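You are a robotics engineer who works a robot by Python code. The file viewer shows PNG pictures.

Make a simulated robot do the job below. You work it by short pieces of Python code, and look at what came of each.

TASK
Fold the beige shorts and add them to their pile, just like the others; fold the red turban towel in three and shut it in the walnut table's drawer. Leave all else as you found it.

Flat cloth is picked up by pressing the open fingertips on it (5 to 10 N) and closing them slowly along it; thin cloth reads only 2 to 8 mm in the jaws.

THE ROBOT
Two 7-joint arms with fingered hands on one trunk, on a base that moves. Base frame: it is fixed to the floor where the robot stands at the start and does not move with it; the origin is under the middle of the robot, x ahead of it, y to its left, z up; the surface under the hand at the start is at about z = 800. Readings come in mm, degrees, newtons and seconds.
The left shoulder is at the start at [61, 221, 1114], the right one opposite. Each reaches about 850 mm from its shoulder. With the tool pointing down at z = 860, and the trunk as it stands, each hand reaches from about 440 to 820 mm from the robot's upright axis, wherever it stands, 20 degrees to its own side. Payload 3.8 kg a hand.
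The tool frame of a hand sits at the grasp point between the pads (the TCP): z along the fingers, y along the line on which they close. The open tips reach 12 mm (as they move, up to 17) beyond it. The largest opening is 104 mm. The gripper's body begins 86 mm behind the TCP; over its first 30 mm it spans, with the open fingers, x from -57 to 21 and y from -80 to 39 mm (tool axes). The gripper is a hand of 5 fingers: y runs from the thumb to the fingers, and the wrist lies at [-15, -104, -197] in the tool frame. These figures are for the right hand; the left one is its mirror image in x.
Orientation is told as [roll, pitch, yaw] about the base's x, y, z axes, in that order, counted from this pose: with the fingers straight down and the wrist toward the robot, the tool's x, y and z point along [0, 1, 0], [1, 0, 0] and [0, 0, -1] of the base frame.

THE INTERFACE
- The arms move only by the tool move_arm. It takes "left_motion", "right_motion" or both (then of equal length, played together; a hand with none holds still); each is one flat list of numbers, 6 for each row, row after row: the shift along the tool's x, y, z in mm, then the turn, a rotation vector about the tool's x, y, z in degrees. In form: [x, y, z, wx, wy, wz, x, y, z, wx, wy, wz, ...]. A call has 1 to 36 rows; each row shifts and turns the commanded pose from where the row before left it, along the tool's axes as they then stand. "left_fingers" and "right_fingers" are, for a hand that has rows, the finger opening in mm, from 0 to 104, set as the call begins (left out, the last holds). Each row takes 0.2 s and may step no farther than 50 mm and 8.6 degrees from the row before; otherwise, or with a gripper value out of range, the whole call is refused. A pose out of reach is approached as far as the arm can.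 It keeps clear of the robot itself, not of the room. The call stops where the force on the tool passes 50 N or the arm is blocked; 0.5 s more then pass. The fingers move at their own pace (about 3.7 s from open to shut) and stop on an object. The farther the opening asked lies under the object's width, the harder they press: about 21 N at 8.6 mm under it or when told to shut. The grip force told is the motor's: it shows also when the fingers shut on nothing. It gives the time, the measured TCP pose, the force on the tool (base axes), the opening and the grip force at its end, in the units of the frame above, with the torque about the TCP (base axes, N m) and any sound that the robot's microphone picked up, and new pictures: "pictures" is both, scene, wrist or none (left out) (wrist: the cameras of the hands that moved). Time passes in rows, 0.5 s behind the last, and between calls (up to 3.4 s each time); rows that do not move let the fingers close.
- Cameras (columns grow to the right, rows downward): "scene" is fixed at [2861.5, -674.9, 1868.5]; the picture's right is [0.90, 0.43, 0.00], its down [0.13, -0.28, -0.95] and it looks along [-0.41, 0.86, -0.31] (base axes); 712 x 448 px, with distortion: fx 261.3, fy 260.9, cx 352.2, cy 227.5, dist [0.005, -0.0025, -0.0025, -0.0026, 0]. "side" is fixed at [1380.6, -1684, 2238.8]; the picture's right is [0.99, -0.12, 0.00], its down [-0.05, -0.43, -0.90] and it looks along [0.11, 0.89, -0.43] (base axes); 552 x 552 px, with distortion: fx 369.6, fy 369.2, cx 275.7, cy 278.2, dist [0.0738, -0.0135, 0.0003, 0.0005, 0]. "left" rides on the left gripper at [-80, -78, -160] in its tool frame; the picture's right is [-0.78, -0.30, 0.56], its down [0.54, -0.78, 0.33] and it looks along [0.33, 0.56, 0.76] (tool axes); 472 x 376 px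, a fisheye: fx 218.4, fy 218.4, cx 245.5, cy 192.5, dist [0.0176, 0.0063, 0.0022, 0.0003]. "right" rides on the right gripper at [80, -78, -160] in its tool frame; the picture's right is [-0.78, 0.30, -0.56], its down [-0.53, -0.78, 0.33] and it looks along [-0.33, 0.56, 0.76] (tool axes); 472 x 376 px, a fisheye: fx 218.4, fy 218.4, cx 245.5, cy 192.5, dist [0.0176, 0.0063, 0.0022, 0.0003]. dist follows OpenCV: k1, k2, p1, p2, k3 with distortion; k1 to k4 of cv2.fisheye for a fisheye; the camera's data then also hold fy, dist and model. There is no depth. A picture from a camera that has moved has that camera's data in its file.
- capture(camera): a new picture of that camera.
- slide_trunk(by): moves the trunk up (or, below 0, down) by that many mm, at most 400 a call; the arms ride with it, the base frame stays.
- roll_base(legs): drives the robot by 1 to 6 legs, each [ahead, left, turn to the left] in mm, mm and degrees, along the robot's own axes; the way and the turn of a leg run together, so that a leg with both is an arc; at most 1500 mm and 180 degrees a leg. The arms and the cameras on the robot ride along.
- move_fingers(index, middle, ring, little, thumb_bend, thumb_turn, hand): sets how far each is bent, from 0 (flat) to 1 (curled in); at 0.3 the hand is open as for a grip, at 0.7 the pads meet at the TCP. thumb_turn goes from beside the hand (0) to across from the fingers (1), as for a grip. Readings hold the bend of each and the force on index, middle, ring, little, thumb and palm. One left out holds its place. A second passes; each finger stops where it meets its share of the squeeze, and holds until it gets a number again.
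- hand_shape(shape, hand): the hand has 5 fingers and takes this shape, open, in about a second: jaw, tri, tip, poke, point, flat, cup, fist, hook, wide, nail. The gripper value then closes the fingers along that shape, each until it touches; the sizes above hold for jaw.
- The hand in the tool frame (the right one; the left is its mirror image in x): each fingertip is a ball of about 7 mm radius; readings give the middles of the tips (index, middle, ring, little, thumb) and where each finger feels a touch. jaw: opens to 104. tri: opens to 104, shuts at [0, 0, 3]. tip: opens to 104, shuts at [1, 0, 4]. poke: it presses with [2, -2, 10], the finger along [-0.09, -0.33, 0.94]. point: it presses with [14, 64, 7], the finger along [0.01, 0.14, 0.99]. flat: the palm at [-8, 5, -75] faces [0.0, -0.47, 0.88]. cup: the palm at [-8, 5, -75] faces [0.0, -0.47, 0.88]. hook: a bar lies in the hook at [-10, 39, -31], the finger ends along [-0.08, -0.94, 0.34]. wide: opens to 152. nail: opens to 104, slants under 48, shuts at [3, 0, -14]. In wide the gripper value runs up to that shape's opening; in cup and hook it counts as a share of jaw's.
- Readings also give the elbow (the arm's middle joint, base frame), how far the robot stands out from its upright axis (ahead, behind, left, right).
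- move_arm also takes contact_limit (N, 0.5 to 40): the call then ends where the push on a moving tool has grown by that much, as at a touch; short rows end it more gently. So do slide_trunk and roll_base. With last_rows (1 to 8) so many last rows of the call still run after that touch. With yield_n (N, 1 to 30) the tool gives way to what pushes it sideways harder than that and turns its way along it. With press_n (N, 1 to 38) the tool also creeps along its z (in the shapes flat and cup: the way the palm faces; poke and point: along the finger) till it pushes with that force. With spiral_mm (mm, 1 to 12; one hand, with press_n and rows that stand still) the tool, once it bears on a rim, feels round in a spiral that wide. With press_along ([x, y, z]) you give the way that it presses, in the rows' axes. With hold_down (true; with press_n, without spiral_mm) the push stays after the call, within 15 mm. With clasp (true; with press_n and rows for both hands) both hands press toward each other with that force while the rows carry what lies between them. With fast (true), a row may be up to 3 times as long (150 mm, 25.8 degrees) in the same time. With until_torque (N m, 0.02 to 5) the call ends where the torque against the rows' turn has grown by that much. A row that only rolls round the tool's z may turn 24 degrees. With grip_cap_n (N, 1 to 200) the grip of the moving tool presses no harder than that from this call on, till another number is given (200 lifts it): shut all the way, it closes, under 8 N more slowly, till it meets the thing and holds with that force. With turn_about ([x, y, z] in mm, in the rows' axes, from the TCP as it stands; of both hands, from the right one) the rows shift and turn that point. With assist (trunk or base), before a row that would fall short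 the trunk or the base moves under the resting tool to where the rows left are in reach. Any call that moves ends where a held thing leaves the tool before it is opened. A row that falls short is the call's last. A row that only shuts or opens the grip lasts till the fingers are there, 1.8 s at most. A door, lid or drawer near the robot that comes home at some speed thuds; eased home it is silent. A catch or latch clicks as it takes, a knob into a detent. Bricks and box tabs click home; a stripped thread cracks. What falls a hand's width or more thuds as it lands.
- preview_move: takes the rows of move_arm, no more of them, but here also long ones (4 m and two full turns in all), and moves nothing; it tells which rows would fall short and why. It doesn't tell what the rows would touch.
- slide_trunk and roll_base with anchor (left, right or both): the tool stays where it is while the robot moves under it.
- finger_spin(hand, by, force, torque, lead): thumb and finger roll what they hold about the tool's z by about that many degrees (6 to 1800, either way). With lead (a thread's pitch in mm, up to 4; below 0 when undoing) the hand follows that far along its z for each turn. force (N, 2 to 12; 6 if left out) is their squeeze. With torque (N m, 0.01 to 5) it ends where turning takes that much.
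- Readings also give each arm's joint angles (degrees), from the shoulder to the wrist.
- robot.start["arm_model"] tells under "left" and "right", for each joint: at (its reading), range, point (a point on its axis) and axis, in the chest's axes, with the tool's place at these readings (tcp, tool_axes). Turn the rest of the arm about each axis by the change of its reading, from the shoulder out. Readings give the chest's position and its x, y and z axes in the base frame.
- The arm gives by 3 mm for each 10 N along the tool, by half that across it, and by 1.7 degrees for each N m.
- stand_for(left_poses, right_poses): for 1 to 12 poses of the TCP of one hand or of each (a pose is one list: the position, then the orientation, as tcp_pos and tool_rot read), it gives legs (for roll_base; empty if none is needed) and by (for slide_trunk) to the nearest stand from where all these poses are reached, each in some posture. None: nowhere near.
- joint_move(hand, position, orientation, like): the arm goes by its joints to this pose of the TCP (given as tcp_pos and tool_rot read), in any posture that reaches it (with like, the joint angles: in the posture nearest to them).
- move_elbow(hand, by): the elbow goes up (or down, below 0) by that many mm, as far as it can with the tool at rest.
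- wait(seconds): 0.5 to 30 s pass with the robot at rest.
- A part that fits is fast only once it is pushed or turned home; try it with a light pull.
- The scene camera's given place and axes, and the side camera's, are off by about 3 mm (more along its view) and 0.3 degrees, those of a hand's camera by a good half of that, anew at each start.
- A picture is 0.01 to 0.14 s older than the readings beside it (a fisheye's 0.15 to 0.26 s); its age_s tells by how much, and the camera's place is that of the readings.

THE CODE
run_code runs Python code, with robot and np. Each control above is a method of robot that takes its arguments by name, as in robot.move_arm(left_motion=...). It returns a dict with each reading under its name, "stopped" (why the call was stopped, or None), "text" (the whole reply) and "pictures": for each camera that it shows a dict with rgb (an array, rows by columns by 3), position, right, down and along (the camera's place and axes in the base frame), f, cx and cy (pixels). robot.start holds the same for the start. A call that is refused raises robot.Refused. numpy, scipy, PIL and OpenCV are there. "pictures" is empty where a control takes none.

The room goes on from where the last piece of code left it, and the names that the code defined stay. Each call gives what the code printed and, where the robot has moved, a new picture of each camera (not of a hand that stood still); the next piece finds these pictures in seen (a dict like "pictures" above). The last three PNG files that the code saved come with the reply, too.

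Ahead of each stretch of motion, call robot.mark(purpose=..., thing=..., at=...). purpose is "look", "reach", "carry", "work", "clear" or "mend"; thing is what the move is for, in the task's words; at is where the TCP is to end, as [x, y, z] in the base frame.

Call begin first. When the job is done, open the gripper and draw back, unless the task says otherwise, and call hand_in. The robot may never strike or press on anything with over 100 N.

Request:
begin()

```text
The code runs in /workdir/runs/start0.
time: 0.0
left_tcp_pos: [393.0, 346.4, 920.7]
left_tool_rot: [0.2, 0.4, 0.1]
left_ft_force: [0.0, 0.0, 0.0]
left_ft_torque: [0.0, 0.0, 0.0]
left_grip_width: 103.7
left_grasp_force: 0.0
left_shape: jaw
left_bend: [0.3, 0.3, 0.3, 0.3, 0.3, 0.97]
left_finger forces: [0.1, 0.0, 0.1, 0.1, 0.0, 0.0]
left_fingertips: [[-6.3, 57.8, 2.4], [10.9, 58.3, 3.3], [27.8, 60.9, -0.2], [43.2, 57.1, -18.6], [-1.0, -59.2, 1.7]]
left_joint angles: [-3.5, 45.8, 32.4, 140.5, 53.1, -94.9, 18.3]
left_elbow: [39.0, 442.1, 921.0]
right_tcp_pos: [575.2, -11.8, 930.1]
right_tool_rot: [-0.2, 0.3, -0.1]
right_ft_force: [0.0, 0.0, 0.0]
right_ft_torque: [0.0, 0.0, 0.0]
right_grip_width: 103.7
right_grasp_force: 0.1
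right_shape: jaw
right_bend: [0.3, 0.3, 0.3, 0.3, 0.3, 0.97]
right_finger forces: [0.1, 0.0, 0.1, 0.0, 0.0, 0.0]
right_fingertips: [[6.0, 57.4, 3.1], [-11.0, 59.3, 3.9], [-28.3, 58.9, 0.3], [-42.8, 57.1, -18.1], [0.4, -59.2, 2.6]]
right_joint angles: [72.1, 17.6, -54.8, 97.4, 30.4, -97.8, 54.8]
right_elbow: [320.9, -286.1, 992.8]
trunk travel left (down, up): [-195.0, 262.0]
robot x, y, heading: [3.7, 1.1, 0.1]
stands out: [650.0, 320.0, 520.0, 360.0]
chest position: [22.3, 0.3, 1120.4]
chest axes: [[0.9838, 0.0, -0.1792], [0.0, 1.0, -0.0001], [0.1792, 0.0001, 0.9838]]
at 0 s; pictures: scene, right, left, side
```

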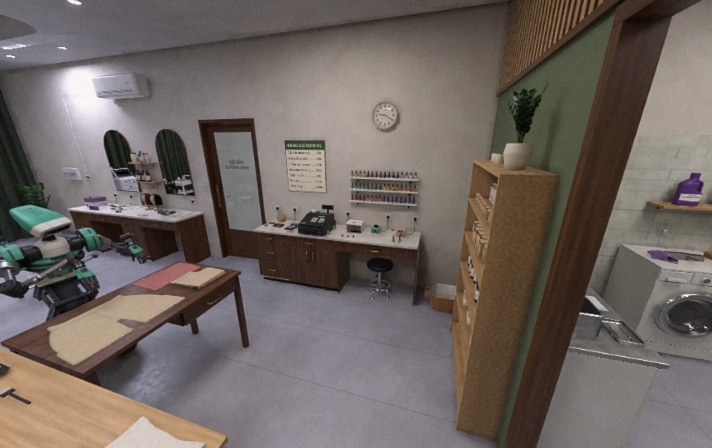

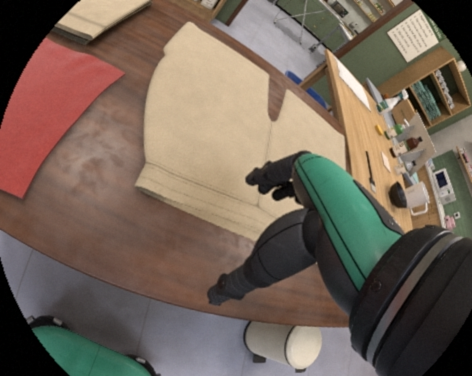

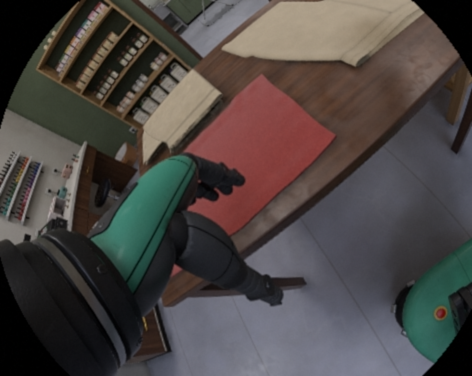

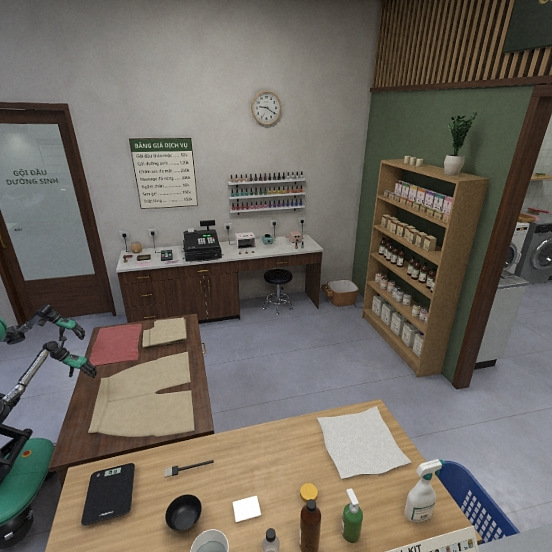

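```python
import cv2, json
from PIL import Image
print(robot.start.keys())
P=robot.start['pictures']
for k,v in P.items():
    print(k,{a:b for a,b in v.items() if a!='rgb'})
print(robot.start['arm_model'])
def crop(pic,box,s,name):
    im=Image.fromarray(pic['rgb']).crop(box)
    im=im.resize((int(im.width*s),int(im.height*s)),Image.LANCZOS); im.save(name)
crop(P['scene'],(0,190,280,400),4,'a.png')
crop(P['side'],(0,290,240,490),4.5,'b.png')
```

```text
dict_keys(['stopped', 'text', 'time', 'left_tcp_pos', 'left_tool_rot', 'left_ft_force', 'left_ft_torque', 'left_grip_width', 'left_grasp_force', 'left_shape', 'left_bend', 'left_finger forces', 'left_fingertips', 'left_joint angles', 'left_elbow', 'right_tcp_pos', 'right_tool_rot', 'right_ft_force', 'right_ft_torque', 'right_grip_width', 'right_grasp_force', 'right_shape', 'right_bend', 'right_finger forces', 'right_fingertips', 'right_joint angles', 'right_elbow', 'trunk travel left (down, up)', 'robot x, y, heading', 'stands out', 'chest position', 'chest axes', 'pictures', 'arm_model'])
scene {'position': array([2861.5, -674.9, 1868.5]), 'right': array([0.9021, 0.4315, 0.    ]), 'down': array([ 0.1344, -0.281 , -0.9503]), 'along': array([-0.41  ,  0.8573, -0.3114]), 'f': 261.3, 'cx': 352.2, 'cy': 227.5, 'fy': 260.9, 'dist': array([ 0.005 , -0.0025, -0.0025, -0.0026,  0.    ]), 'model': 'radial', 'age_s': 0.055}
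right {'position': array([ 497.8,   69.4, 1090.7]), 'right': array([ 0.2966, -0.7751,  0.5579]), 'down': array([-0.78  , -0.5337, -0.3269]), 'along': array([ 0.551 , -0.3381, -0.7628]), 'f': 218.4, 'cx': 245.5, 'cy': 192.5, 'fy': 218.4, 'dist': array([0.0176, 0.0063, 0.0022, 0.0003]), 'model': 'fisheye', 'age_s': 0.173}
left {'position': array([ 316.7,  265.6, 1082. ]), 'right': array([-0.3001, -0.7735, -0.5583]), 'down': array([-0.7791,  0.5365, -0.3245]), 'along': array([ 0.5505,  0.3375, -0.7635]), 'f': 218.4, 'cx': 245.5, 'cy': 192.5, 'fy': 218.4, 'dist': array([0.0176, 0.0063, 0.0022, 0.0003]), 'model': 'fisheye', 'age_s': 0.223}
side {'position': array([ 1380.6, -1684. ,  2238.8]), 'right': array([ 0.9924, -0.123 ,  0.    ]), 'down': array([-0.0532, -0.4291, -0.9017]), 'along': array([ 0.1109,  0.8948, -0.4324]), 'f': 369.6, 'cx': 275.7, 'cy': 278.2, 'fy': 369.2, 'dist': array([ 0.0738, -0.0135,  0.0003,  0.0005,  0.    ]), 'model': 'radial', 'age_s': 0.065}
{'left': {'at': [-3.54, 45.8, 32.44, 140.46, 53.08, -94.88, 18.3], 'range': [[-66.0, 170.0], [-23.0, 147.0], [-147.0, 147.0], [2.0, 144.0], [-164.0, 164.0], [-115.0, 115.0], [-172.0, 172.0]], 'point': [[39.7, 152.0, 0.2], [39.7, 221.0, 0.2], [35.9, 283.8, -60.7], [52.8, 441.4, -193.1], [133.1, 430.4, -120.2], [263.4, 360.2, 46.6], [303.6, 360.4, 9.1]], 'axis': [[0.0, -1.0, -0.0001], [0.9981, 0.0, -0.0614], [0.0428, -0.7169, 0.6958], [0.4982, -0.5884, -0.6369], [-0.5844, 0.3148, -0.7479], [-0.2128, -0.9489, -0.233], [-0.7305, -0.0039, 0.6829]], 'slides': [False, False, False, False, False, False, False], 'tcp': [400.3, 346.1, -129.7], 'tool_axes': [[-0.0017, 1.0, 0.0039], [0.985, 0.001, 0.1724], [0.1724, 0.0041, -0.985]]}, 'right': {'at': [72.08, 17.56, -54.76, 97.41, 30.39, -97.79, 54.85], 'range': [[-66.0, 170.0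], [-23.0, 147.0], [-147.0, 147.0], [2.0, 144.0], [-164.0, 164.0], [-115.0, 115.0], [-172.0, 172.0]], 'point': [[39.7, -152.2, 0.2], [39.7, -221.2, 0.2], [119.2, -247.6, -25.5], [316.8, -286.3, -71.4], [375.6, -207.0, -25.0], [440.6, -26.1, 88.2], [480.8, -26.4, 50.7]], 'axis': [[0.0, -1.0, -0.0001], [-0.3075, 0.0001, -0.9516], [0.9072, -0.3017, -0.2932], [0.0855, -0.5502, 0.8306], [0.2915, 0.811, 0.5072], [0.5557, -0.5752, 0.6003], [0.7319, -0.004, -0.6814]], 'slides': [False, False, False, False, False, False, False], 'tcp': [577.9, -12.1, -87.9], 'tool_axes': [[0.0024, 1.0, -0.0033], [0.9847, -0.0018, 0.1745], [0.1745, -0.0037, -0.9847]]}}
at 0 s; pictures: a.png, b.png
```

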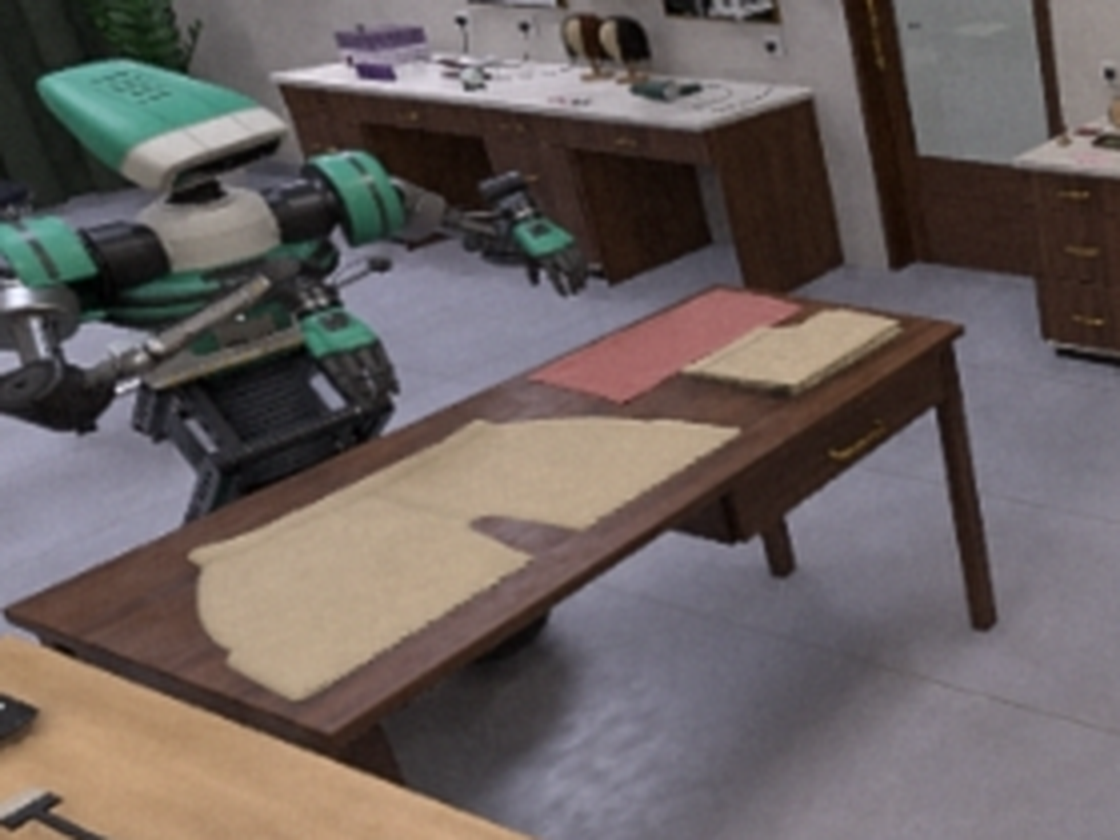

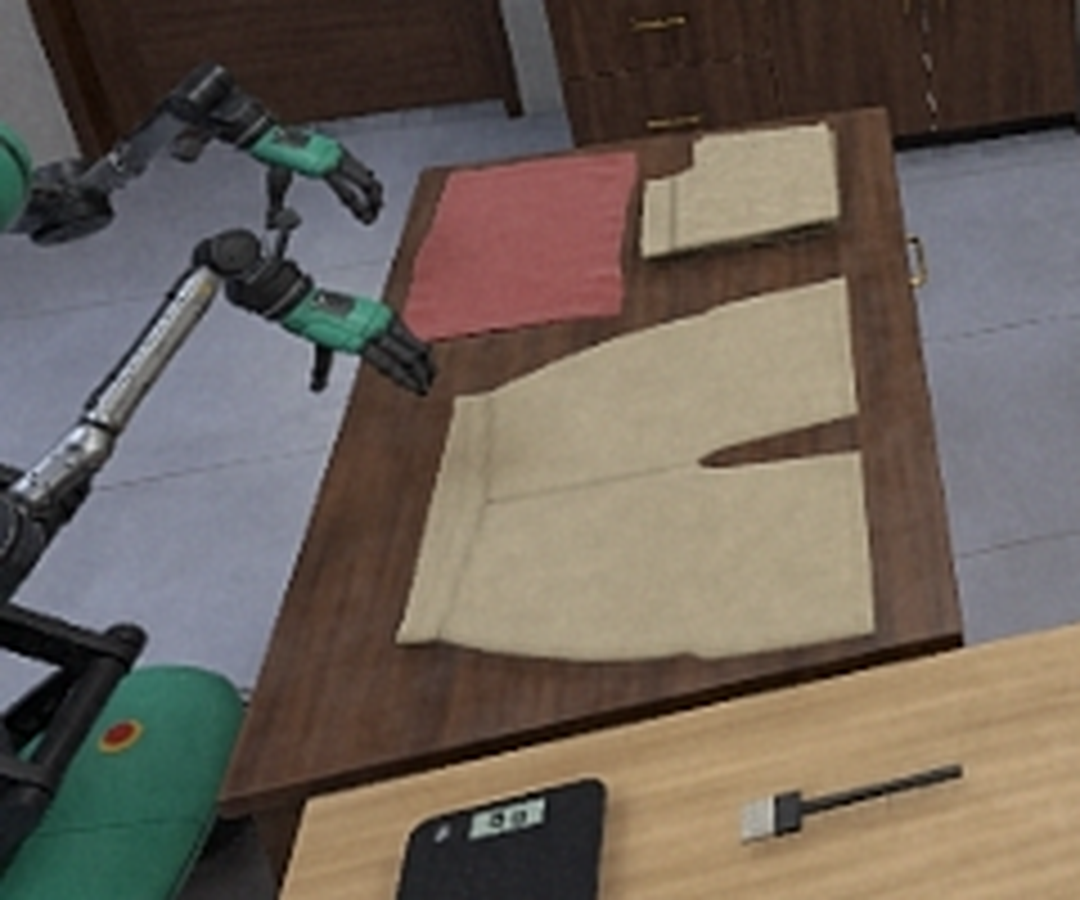

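```python
def proj(pic,X):
    X=np.asarray(X,float); sh=X.shape[:-1]; X=X.reshape(-1,3)
    d=X-np.asarray(pic['position'])
    c=np.stack([d@np.asarray(pic['right']),d@np.asarray(pic['down']),d@np.asarray(pic['along'])],1)
    k=pic['dist']
    if pic['model']=='fisheye':
        r=np.hypot(c[:,0],c[:,1])+1e-9; th=np.arctan2(r,c[:,2])
        td=th*(1+k[0]*th**2+k[1]*th**4+k[2]*th**6+k[3]*th**8)
        x=c[:,0]/r*td; y=c[:,1]/r*td
    else:
        z=np.where(c[:,2]>1,c[:,2],np.nan)
        a=c[:,0]/z;b=c[:,1]/z;r2=a*a+b*b
        rad=1+k[0]*r2+k[1]*r2**2+k[4]*r2**3
        x=a*rad+2*k[2]*a*b+k[3]*(r2+2*a*a); y=b*rad+k[2]*(r2+2*b*b)+2*k[3]*a*b
    return np.stack([pic['cx']+pic['f']*x,pic['cy']+pic['fy']*y],1).reshape(sh+(2,))
def ray(pic,u,v):
    K=np.array([[pic['f'],0,pic['cx']],[0,pic['fy'],pic['cy']],[0,0,1]])
    if pic['model']=='fisheye':
        x=(u-pic['cx'])/pic['f'];y=(v-pic['cy'])/pic['fy'];td=np.hypot(x,y);k=pic['dist'];th=td
        for i in range(30): th=td/(1+k[0]*th**2+k[1]*th**4+k[2]*th**6+k[3]*th**8)
        c=np.array([x/(td+1e-12)*np.sin(th),y/(td+1e-12)*np.sin(th),np.cos(th)])
    else:
        p=cv2.undistortPoints(np.array([[[u,v]]],float),K,np.asarray(pic['dist']))[0,0]; c=np.array([p[0],p[1],1.]);c/=np.linalg.norm(c)
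    return c[0]*np.asarray(pic['right'])+c[1]*np.asarray(pic['down'])+c[2]*np.asarray(pic['along'])
def onz(pic,u,v,z):
    r=ray(pic,u,v);p=np.asarray(pic['position']);return p+r*(z-p[2])/r[2]
def tri(obs):
    A=np.zeros((3,3));b=np.zeros(3)
    for pic,u,v in obs:
        r=ray(pic,u,v);M=np.eye(3)-np.outer(r,r);A+=M;b+=M@np.asarray(pic['position'])
    X=np.linalg.solve(A,b)
    return X,[np.round(proj(p,X)-[u,v],1) for p,u,v in obs]
def ortho(pic,z=800,xr=(350,1250),yr=(-850,850),s=0.8,grid=100,name=None):
    # picture up = +x, picture left = +y
    xs=np.arange(xr[1],xr[0],-1/s);ys=np.arange(yr[1],yr[0],-1/s)
    Xg,Yg=np.meshgrid(xs,ys,indexing='ij')
    uv=proj(pic,np.stack([Xg,Yg,np.full_like(Xg,z)],-1)).astype(np.float32)
    uv=np.nan_to_num(uv,nan=-10)
    im=cv2.remap(pic['rgb'],uv[...,0],uv[...,1],cv2.INTER_CUBIC)
    im=np.ascontiguousarray(im)
    if grid:
        ov=im.copy()
        for x in range(int(np.ceil(xr[0]/grid))*grid,int(xr[1]),grid):
            r=int(round((xr[1]-x)*s));cv2.line(ov,(0,r),(im.shape[1],r),(0,255,255),1);cv2.putText(im,str(x),(2,r-2),0,0.45,(255,255,0),1);cv2.putText(ov,str(x),(2,r-2),0,0.45,(255,255,0),1)
        for y in range(int(np.ceil(yr[0]/grid))*grid,int(yr[1]),grid):
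            c=int(round((yr[1]-y)*s));cv2.line(ov,(c,0),(c,im.shape[0]),(0,255,255),1);cv2.putText(im,str(y),(c+2,12),0,0.45,(255,255,0),1);cv2.putText(ov,str(y),(c+2,12),0,0.45,(255,255,0),1)
        im=cv2.addWeighted(im,0.75,ov,0.25,0)
    if name: Image.fromarray(im).save(name)
    return im
# table corners
for nm,a,b in [('far-left',(963/4,190+327/4),(884/4.5,290+108/4.5)),('near-left',(718/4,190+286/4),(424/4.5,290+170/4.5)),('far-right',(331/4,190+735/4),(963/4.5,290+634/4.5)),('near-right',(5/4,190+610/4),(218/4.5,290+803/4.5))]:
    print(nm,tri([(P['scene'],a[0]-.5,a[1]-.5),(P['side'],b[0]-.5,b[1]-.5)]))
ortho(P['side'],name='a.png');ortho(P['right'],name='b.png');ortho(P['left'],name='c.png');
```

```text
far-left (array([1081.77767467,  768.67270082,  788.93239456]), [array([ 0.1, -0.6]), array([0.2, 0.7])])
near-left (array([394.16983083, 669.5455842 , 789.86706292]), [array([ 0.1, -0.7]), array([0.2, 0.9])])
far-right (array([1244.5343005 , -342.27934929,  788.28150441]), [array([ 0.2, -0.6]), array([0.2, 0.5])])
near-right (array([ 548.20308748, -437.37771867,  783.58674269]), [array([ 0.4, -0.8]), array([0.2, 1. ])])
at 0 s; pictures: a.png, b.png, c.png
```

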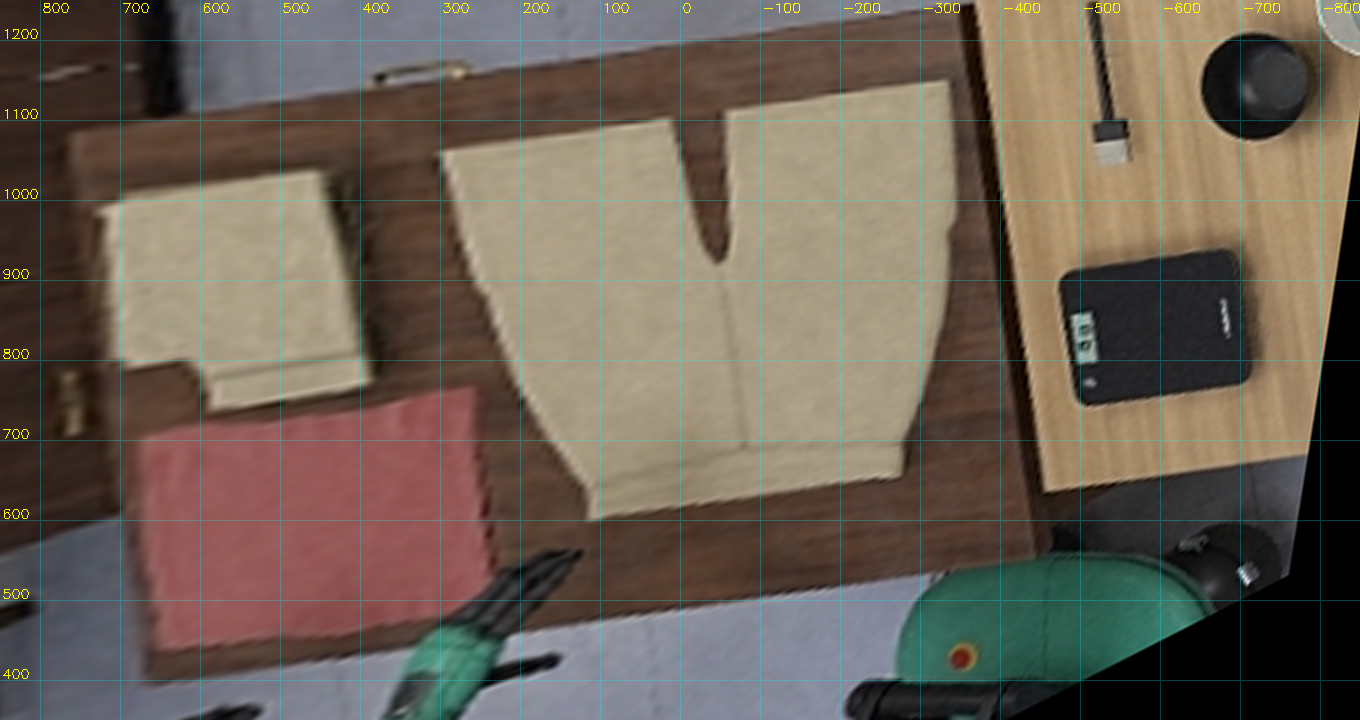

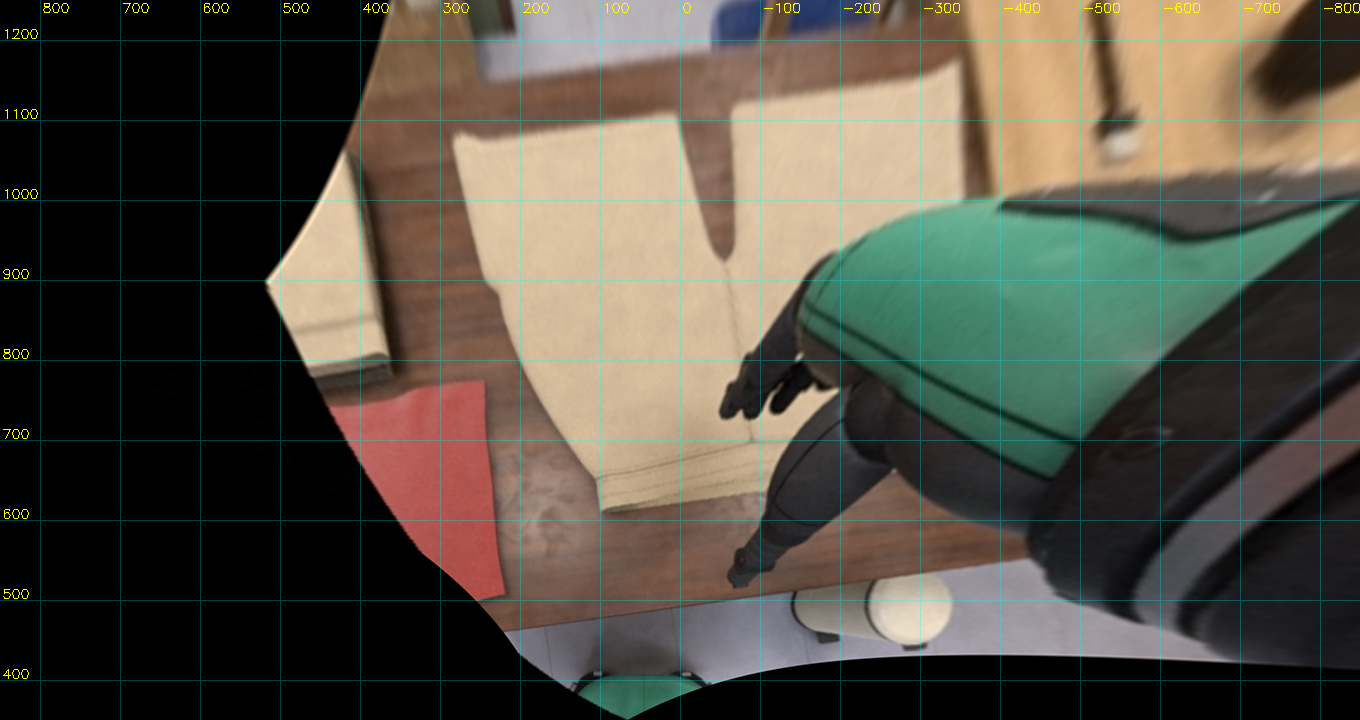

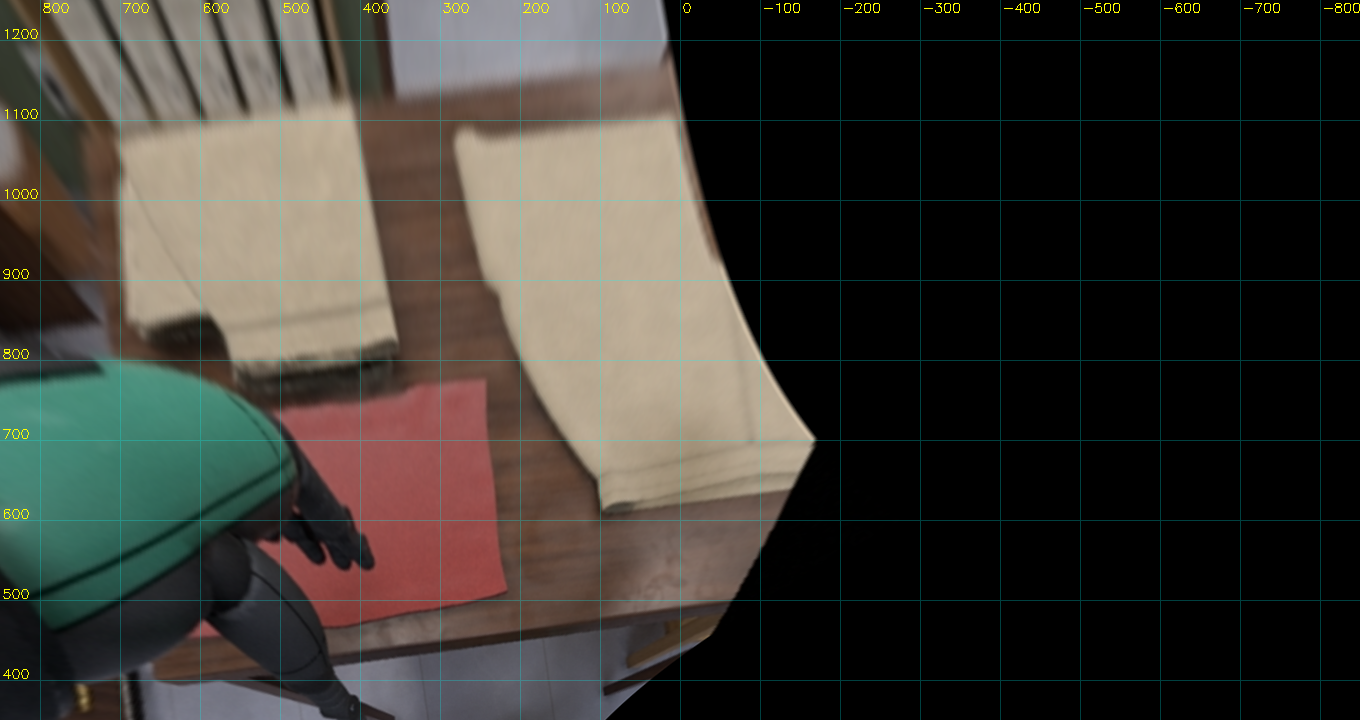

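```python
def cap(cam,n=6):
    ps=[robot.capture(camera=cam)['pictures'][cam] for i in range(n)]
    p=dict(ps[-1]); p['rgb']=np.clip(np.mean([q['rgb'].astype(float) for q in ps],0)+.5,0,255).astype(np.uint8); return p
r=robot.capture(camera='left'); print(r.keys(), r.get('time'))
S0={c:cap(c) for c in ['left','right','side','scene']}
crop(S0['left'],(120,40,290,190),6,'a.png')
crop(S0['right'],(30,0,360,240),3.5,'b.png')
crop(S0['side'],(130,308,200,356),14,'c.png')
```

```text
dict_keys(['stopped', 'text', 'taken', 'pictures']) None
at 0 s; pictures: a.png, b.png, c.png
```

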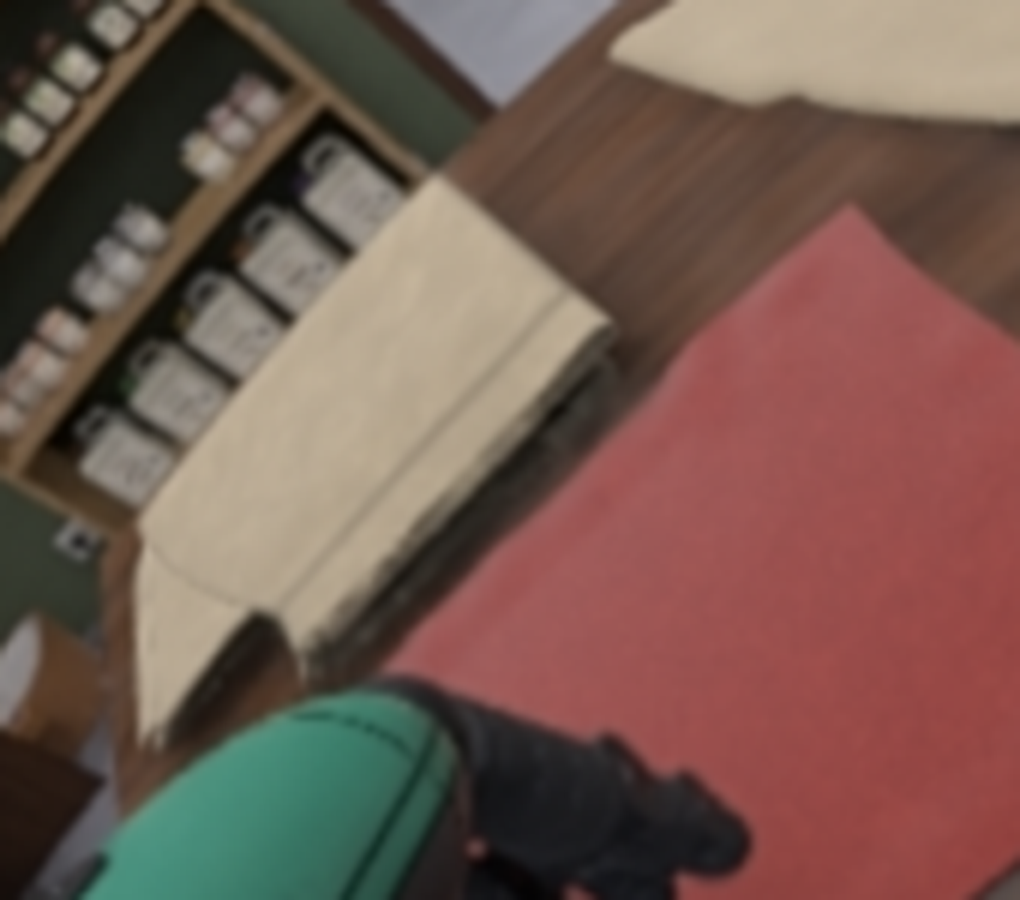

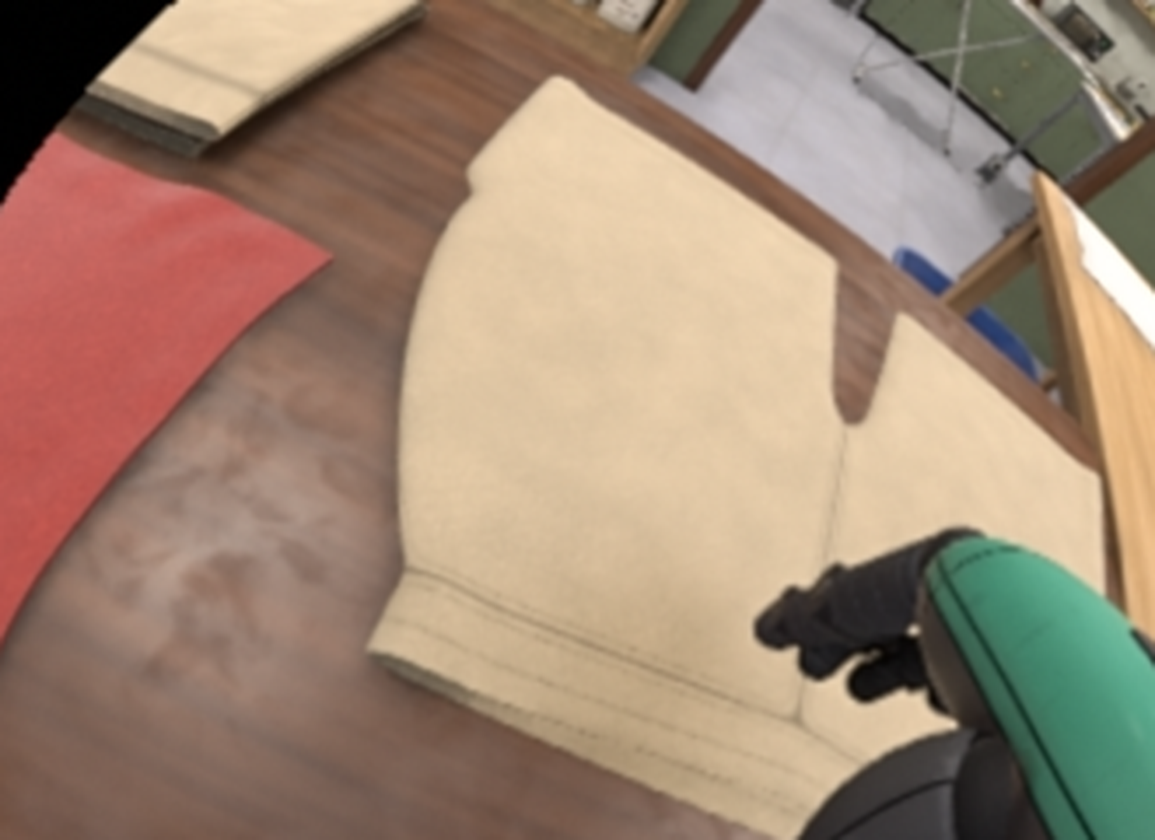

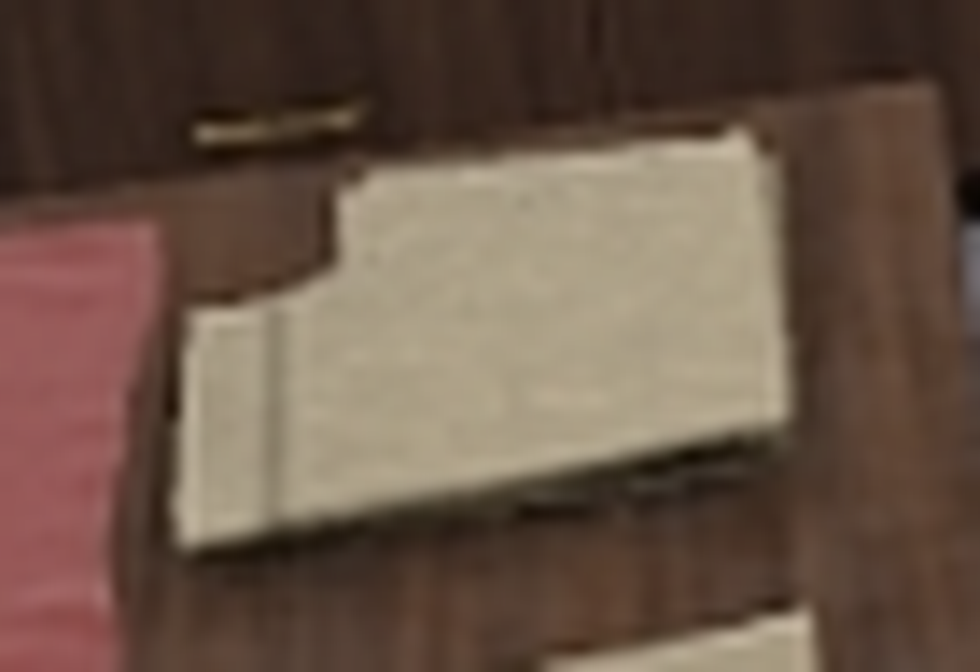

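```python
np.set_printoptions(suppress=True,precision=1,linewidth=160)
L=lambda x,y:(S0['left'],120+x/6-.5,40+y/6-.5)
Sd=lambda x,y:(S0['side'],130+x/14-.5,308+y/14-.5)
Rr=lambda x,y:(S0['right'],30+x/3.5-.5,y/3.5-.5)
Sc=lambda x,y:(S0['scene'],x/4-.5,190+y/4-.5)
Sb=lambda x,y:(S0['side'],x/4.5-.5,290+y/4.5-.5)
for nm,o in [('pile waist R',[L(612,320),Sd(183,548),Rr(220,133),Sc(683,370)]),('pile far R',[L(437,177),Sd(790,415),Sc(795,385)]),('pile far L',[L(138,522),Sd(748,130),Sc(900,320)]),('pile waist L',[L(305,678),Sd(188,312)]),('pile hem L',[L(145,745),Sd(340,190)]),
 ('towel far R',[L(851,203),Rr(333,259),Sb(619,314),Sc(622,402)]),('shorts hem L',[L(610,57),Rr(556,74),Sb(845,277),Sc(741,430)]),('shorts waist L',[Rr(368,650),Sb(455,398),Sc(477,420)]),('crotch',[Rr(850,424),Sb(699,462),Sc(470,522)]),('hem L in',[Rr(838,263),Sb(859,413),Sc(584,530)]),('hem R in',[Rr(899,313),Sb(861,451),Sc(533,560)]),('hem R',[Sb(875,632),Sc(296,700)]),('waist R',[Sb(397,641),Sc(187,555)]),
 ('handle R',[Sb(922,288),Sc(836,458)]),('handle L',[Sb(916,238),Sc(887,428)])]:
    print(nm,*tri(o))
crop(S0['scene'],(140,250,260,360),9,'a.png')
crop(S0['side'],(0,400,130,552),7,'b.png')
ortho(S0['right'],z=0,xr=(-200,1400),yr=(-1400,600),s=0.6,grid=200,name='c.png');
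```

```text
pile waist R [787.2 350.1 820.2] [array([-1.2,  1.1]), array([0.7, 0.6]), array([-0.6, -1.1]), array([-0.9, -0.1])]
pile far R [1047.9  403.4  827.5] [array([-1.7,  0.3]), array([0.4, 1.1]), array([-0.4, -0.4])]
pile far L [1004.3  670.6  827.9] [array([-1.5,  0.7]), array([0.7, 0.5]), array([-0.6,  0. ])]
pile waist L [747.3 541.7 821.7] [array([-2.2, -0.3]), array([-0.2,  0.9])]
pile hem L [800.2 652.7 823.4] [array([-0.2, -0.1]), array([-0. ,  0.1])]
towel far R [771.6 245.9 802.8] [array([-0.9,  0.5]), array([-1. , -1.4]), array([0.5, 0.8]), array([-0.7, -0.2])]
shorts hem L [1065.9  283.6  805. ] [array([-0.7, -0.3]), array([-1. , -0.1]), array([0.5, 0.9]), array([-0.3, -0.5])]
shorts waist L [607.8  98.7 806.6] [array([-0.4,  0.9]), array([0.5, 0.7]), array([ 0. , -0.7])]
crotch [925.8 -56.6 800.2] [array([-0.6, -0.2]), array([0.5, 1.1]), array([-0.1, -1. ])]
hem L in [1107.7    7.1  799.4] [array([-0.7, -0.4]), array([0.5, 0.8]), array([-0.4, -0.7])]
hem R in [1115.1  -63.2  798.9] [array([-0.3, -0.4]), array([0.3, 1.1]), array([ 0., -1.])]
hem R [1152.9 -338.7  799.9] [array([0.2, 0.7]), array([ 0.3, -0.7])]
waist R [ 661.3 -284.8  806.7] [array([0.2, 0.7]), array([ 0.2, -0.6])]
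handle R [1155.8  388.1  704.7] [array([0.1, 0.1]), array([-0. , -0.1])]
handle L [1141.4  511.7  701.1] [array([0.3, 1. ]), array([ 0.2, -0.9])]
at 0 s; pictures: a.png, b.png, c.png
```

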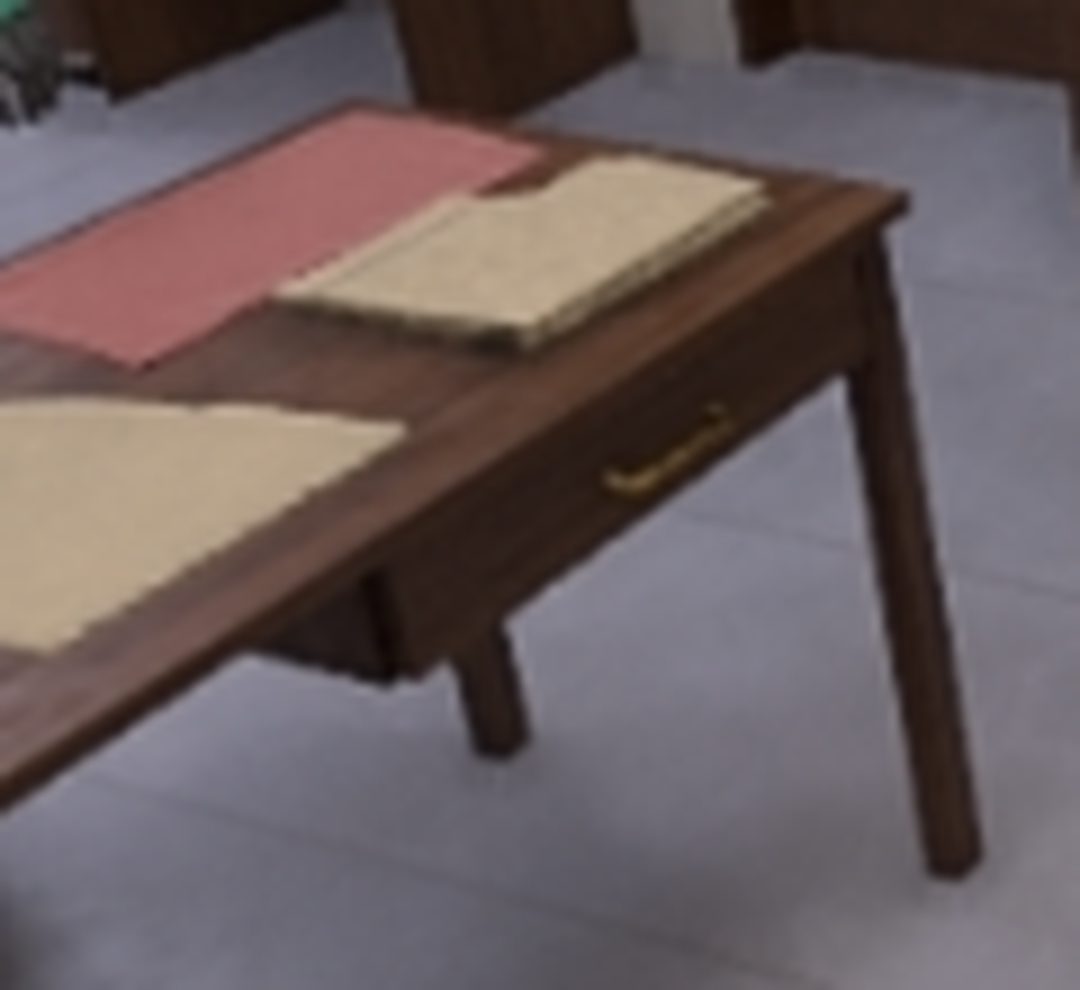

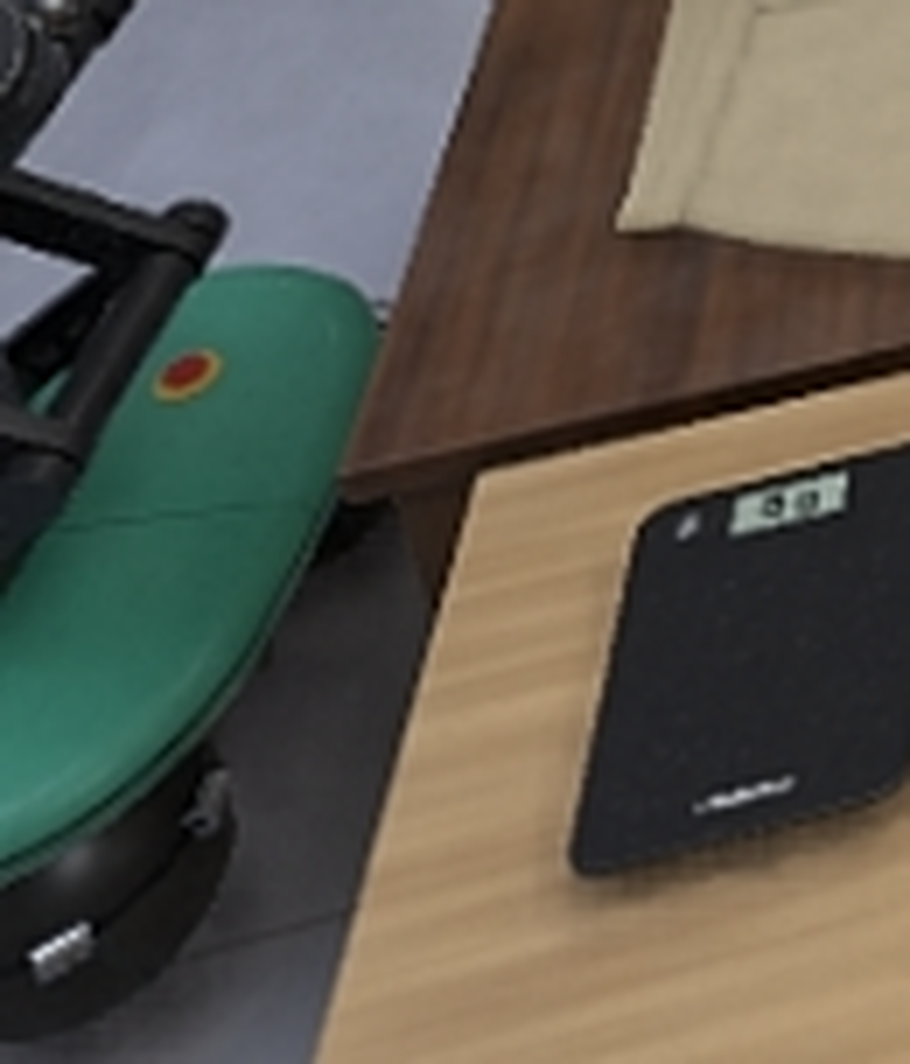

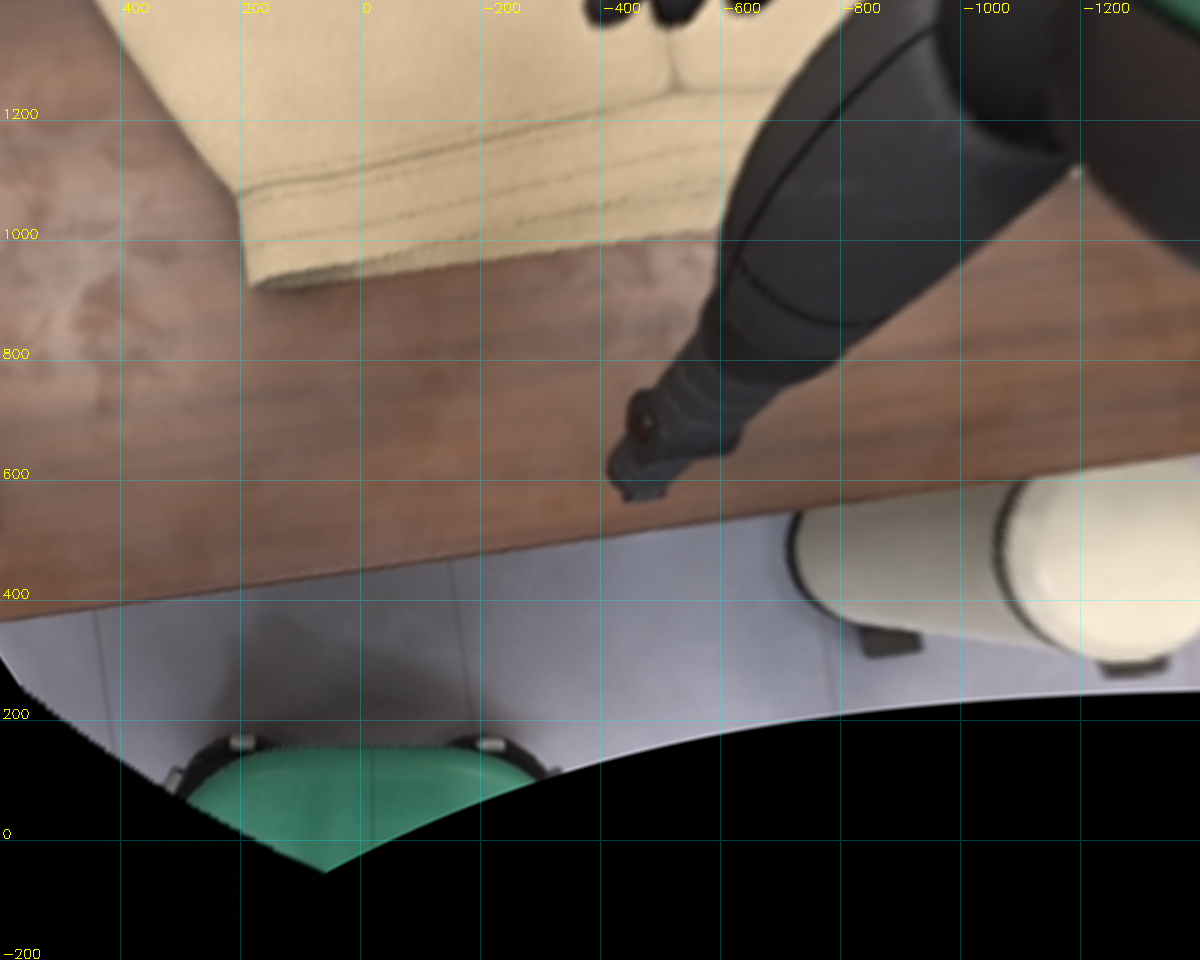

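```python
from scipy.spatial.transform import Rotation as Rot, Slerp
from scipy.optimize import least_squares
TH=np.radians(8.0); RT=Rot.from_euler('z',TH).as_matrix()
def T2B(p): return np.asarray(p,float)@RT.T
def B2T(p): return np.asarray(p,float)@RT
for nm,pic,u,v in [('nearL leg',S0['left'],303,283),('nearR leg',S0['left'],457,152),('oak leg',S0['left'],450,121),('farL leg',S0['scene'],140+952/9,250+872/9),('nearL leg sc',S0['scene'],140+500/9,250+750/9)]:
    print(nm,B2T(onz(pic,u,v,0)))
R0=np.array([[0,1,0],[1,0,0],[0,0,-1.]]).T
def rpy2R(r): return Rot.from_euler('xyz',r,degrees=True).as_matrix()@R0
def R2rpy(R): return Rot.from_matrix(R@R0.T).as_euler('xyz',degrees=True)
AM=robot.start['arm_model']
def rod(a,t):
    K=np.array([[0,-a[2],a[1]],[a[2],0,-a[0]],[-a[1],a[0],0]]);return np.eye(3)+np.sin(t)*K+(1-np.cos(t))*K@K
AMp={h:dict(at=np.array(m['at']),pt=np.array(m['point']),ax=np.array([np.array(a)/np.linalg.norm(a) for a in m['axis']]),tcp=np.array(m['tcp']),R=Rot.from_matrix(np.array(m['tool_axes']).T).as_matrix(),rng=np.array(m['range'])) for h,m in AM.items()}
def fk(h,q):
    m=AMp[h];R=np.eye(3);t=np.zeros(3);pts=[];axs=[]
    for i in range(7):
        pts.append(R@m['pt'][i]+t);axs.append(R@m['ax'][i])
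        Ri=rod(m['ax'][i],np.radians(q[i]-m['at'][i]));ti=m['pt'][i]-Ri@m['pt'][i]
        t=R@ti+t;R=R@Ri
    return R@m['tcp']+t,R@m['R'],np.array(pts),np.array(axs)
CH0=(np.array([18.6,-0.8,1120.4]),Rot.from_euler('y',10.32,degrees=True).as_matrix())
def chest_at(st,dz=0):  # st=(u,v,heading) in table frame -> chest pose in table frame
    Rz=Rot.from_euler('z',st[2],degrees=True).as_matrix()
    return np.array([st[0],st[1],dz])+Rz@CH0[0],Rz@CH0[1]
def ik(h,ch,p,R,q0,it=60,mar=3):
    m=AMp[h];pc=ch[1].T@(np.asarray(p)-ch[0]);Rc=ch[1].T@R;q=np.array(q0,float);lo=m['rng'][:,0]+mar;hi=m['rng'][:,1]-mar
    for k in range(it):
        x,Rx,pts,axs=fk(h,q)
        e=np.r_[pc-x,200*Rot.from_matrix(Rc@Rx.T).as_rotvec()]
        if np.linalg.norm(e)<0.3 and k>2:break
        J=np.r_[np.cross(axs,x-pts).T,200*axs.T]
        s=(q-(lo+hi)/2)/((hi-lo)/2); g=-0.05*s**5
        act=np.ones(7)
        for _ in range(3):
            Ja=J*act;Ji=Ja.T@np.linalg.inv(Ja@Ja.T+400*np.eye(6))
            dq=Ji@e+(np.eye(7)-Ji@Ja)@(g*act)*(k<it-10)
            qn=q+np.degrees(dq);bad=((qn<lo)&(q<=lo+1e-6))|((qn>hi)&(q>=hi-1e-6))
            if not (bad&(act>0)).any():break
            act[bad]=0
        n=np.abs(dq).max()
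        if n>0.3:dq*=0.3/n
        q=np.clip(q+np.degrees(dq),lo,hi)
    x,Rx,pts,axs=fk(h,q)
    e=np.r_[pc-x,200*Rot.from_matrix(Rc@Rx.T).as_rotvec()]
    return q,np.linalg.norm(e),np.r_[pts,[x]]@ch[1].T+ch[0]
for h in ['left','right']:
    x,R,pts,_=fk(h,AMp[h]['at']);print(h,np.linalg.norm(pts[3]-pts[1]),np.linalg.norm(pts[5]-pts[3]),R.T@(pts[5]-x),R.T@(pts[6]-x))
crop(S0['scene'],(0,195,150,330),7,'a.png')
crop(S0['side'],(0,300,110,552),4,'b.png')
crop(S0['left'],(330,0,472,376),2.6,'c.png')
```

```text
nearL leg [516.6 561.5   0. ]
nearR leg [ 504.9 -474.4    0. ]
oak leg [ 642.5 -603.     0. ]
farL leg [1161.7  554.2    0. ]
nearL leg sc [549.2 556.9  -0. ]
left 293.44958681177246 329.24442288366856 [  15.  -104.4 -197.2] [  15.   -71.3 -153.3]
right 293.51146485273796 329.3973891821245 [ -14.9 -104.4 -197.3] [ -15.   -71.4 -153.4]
at 0 s; pictures: a.png, b.png, c.png
```

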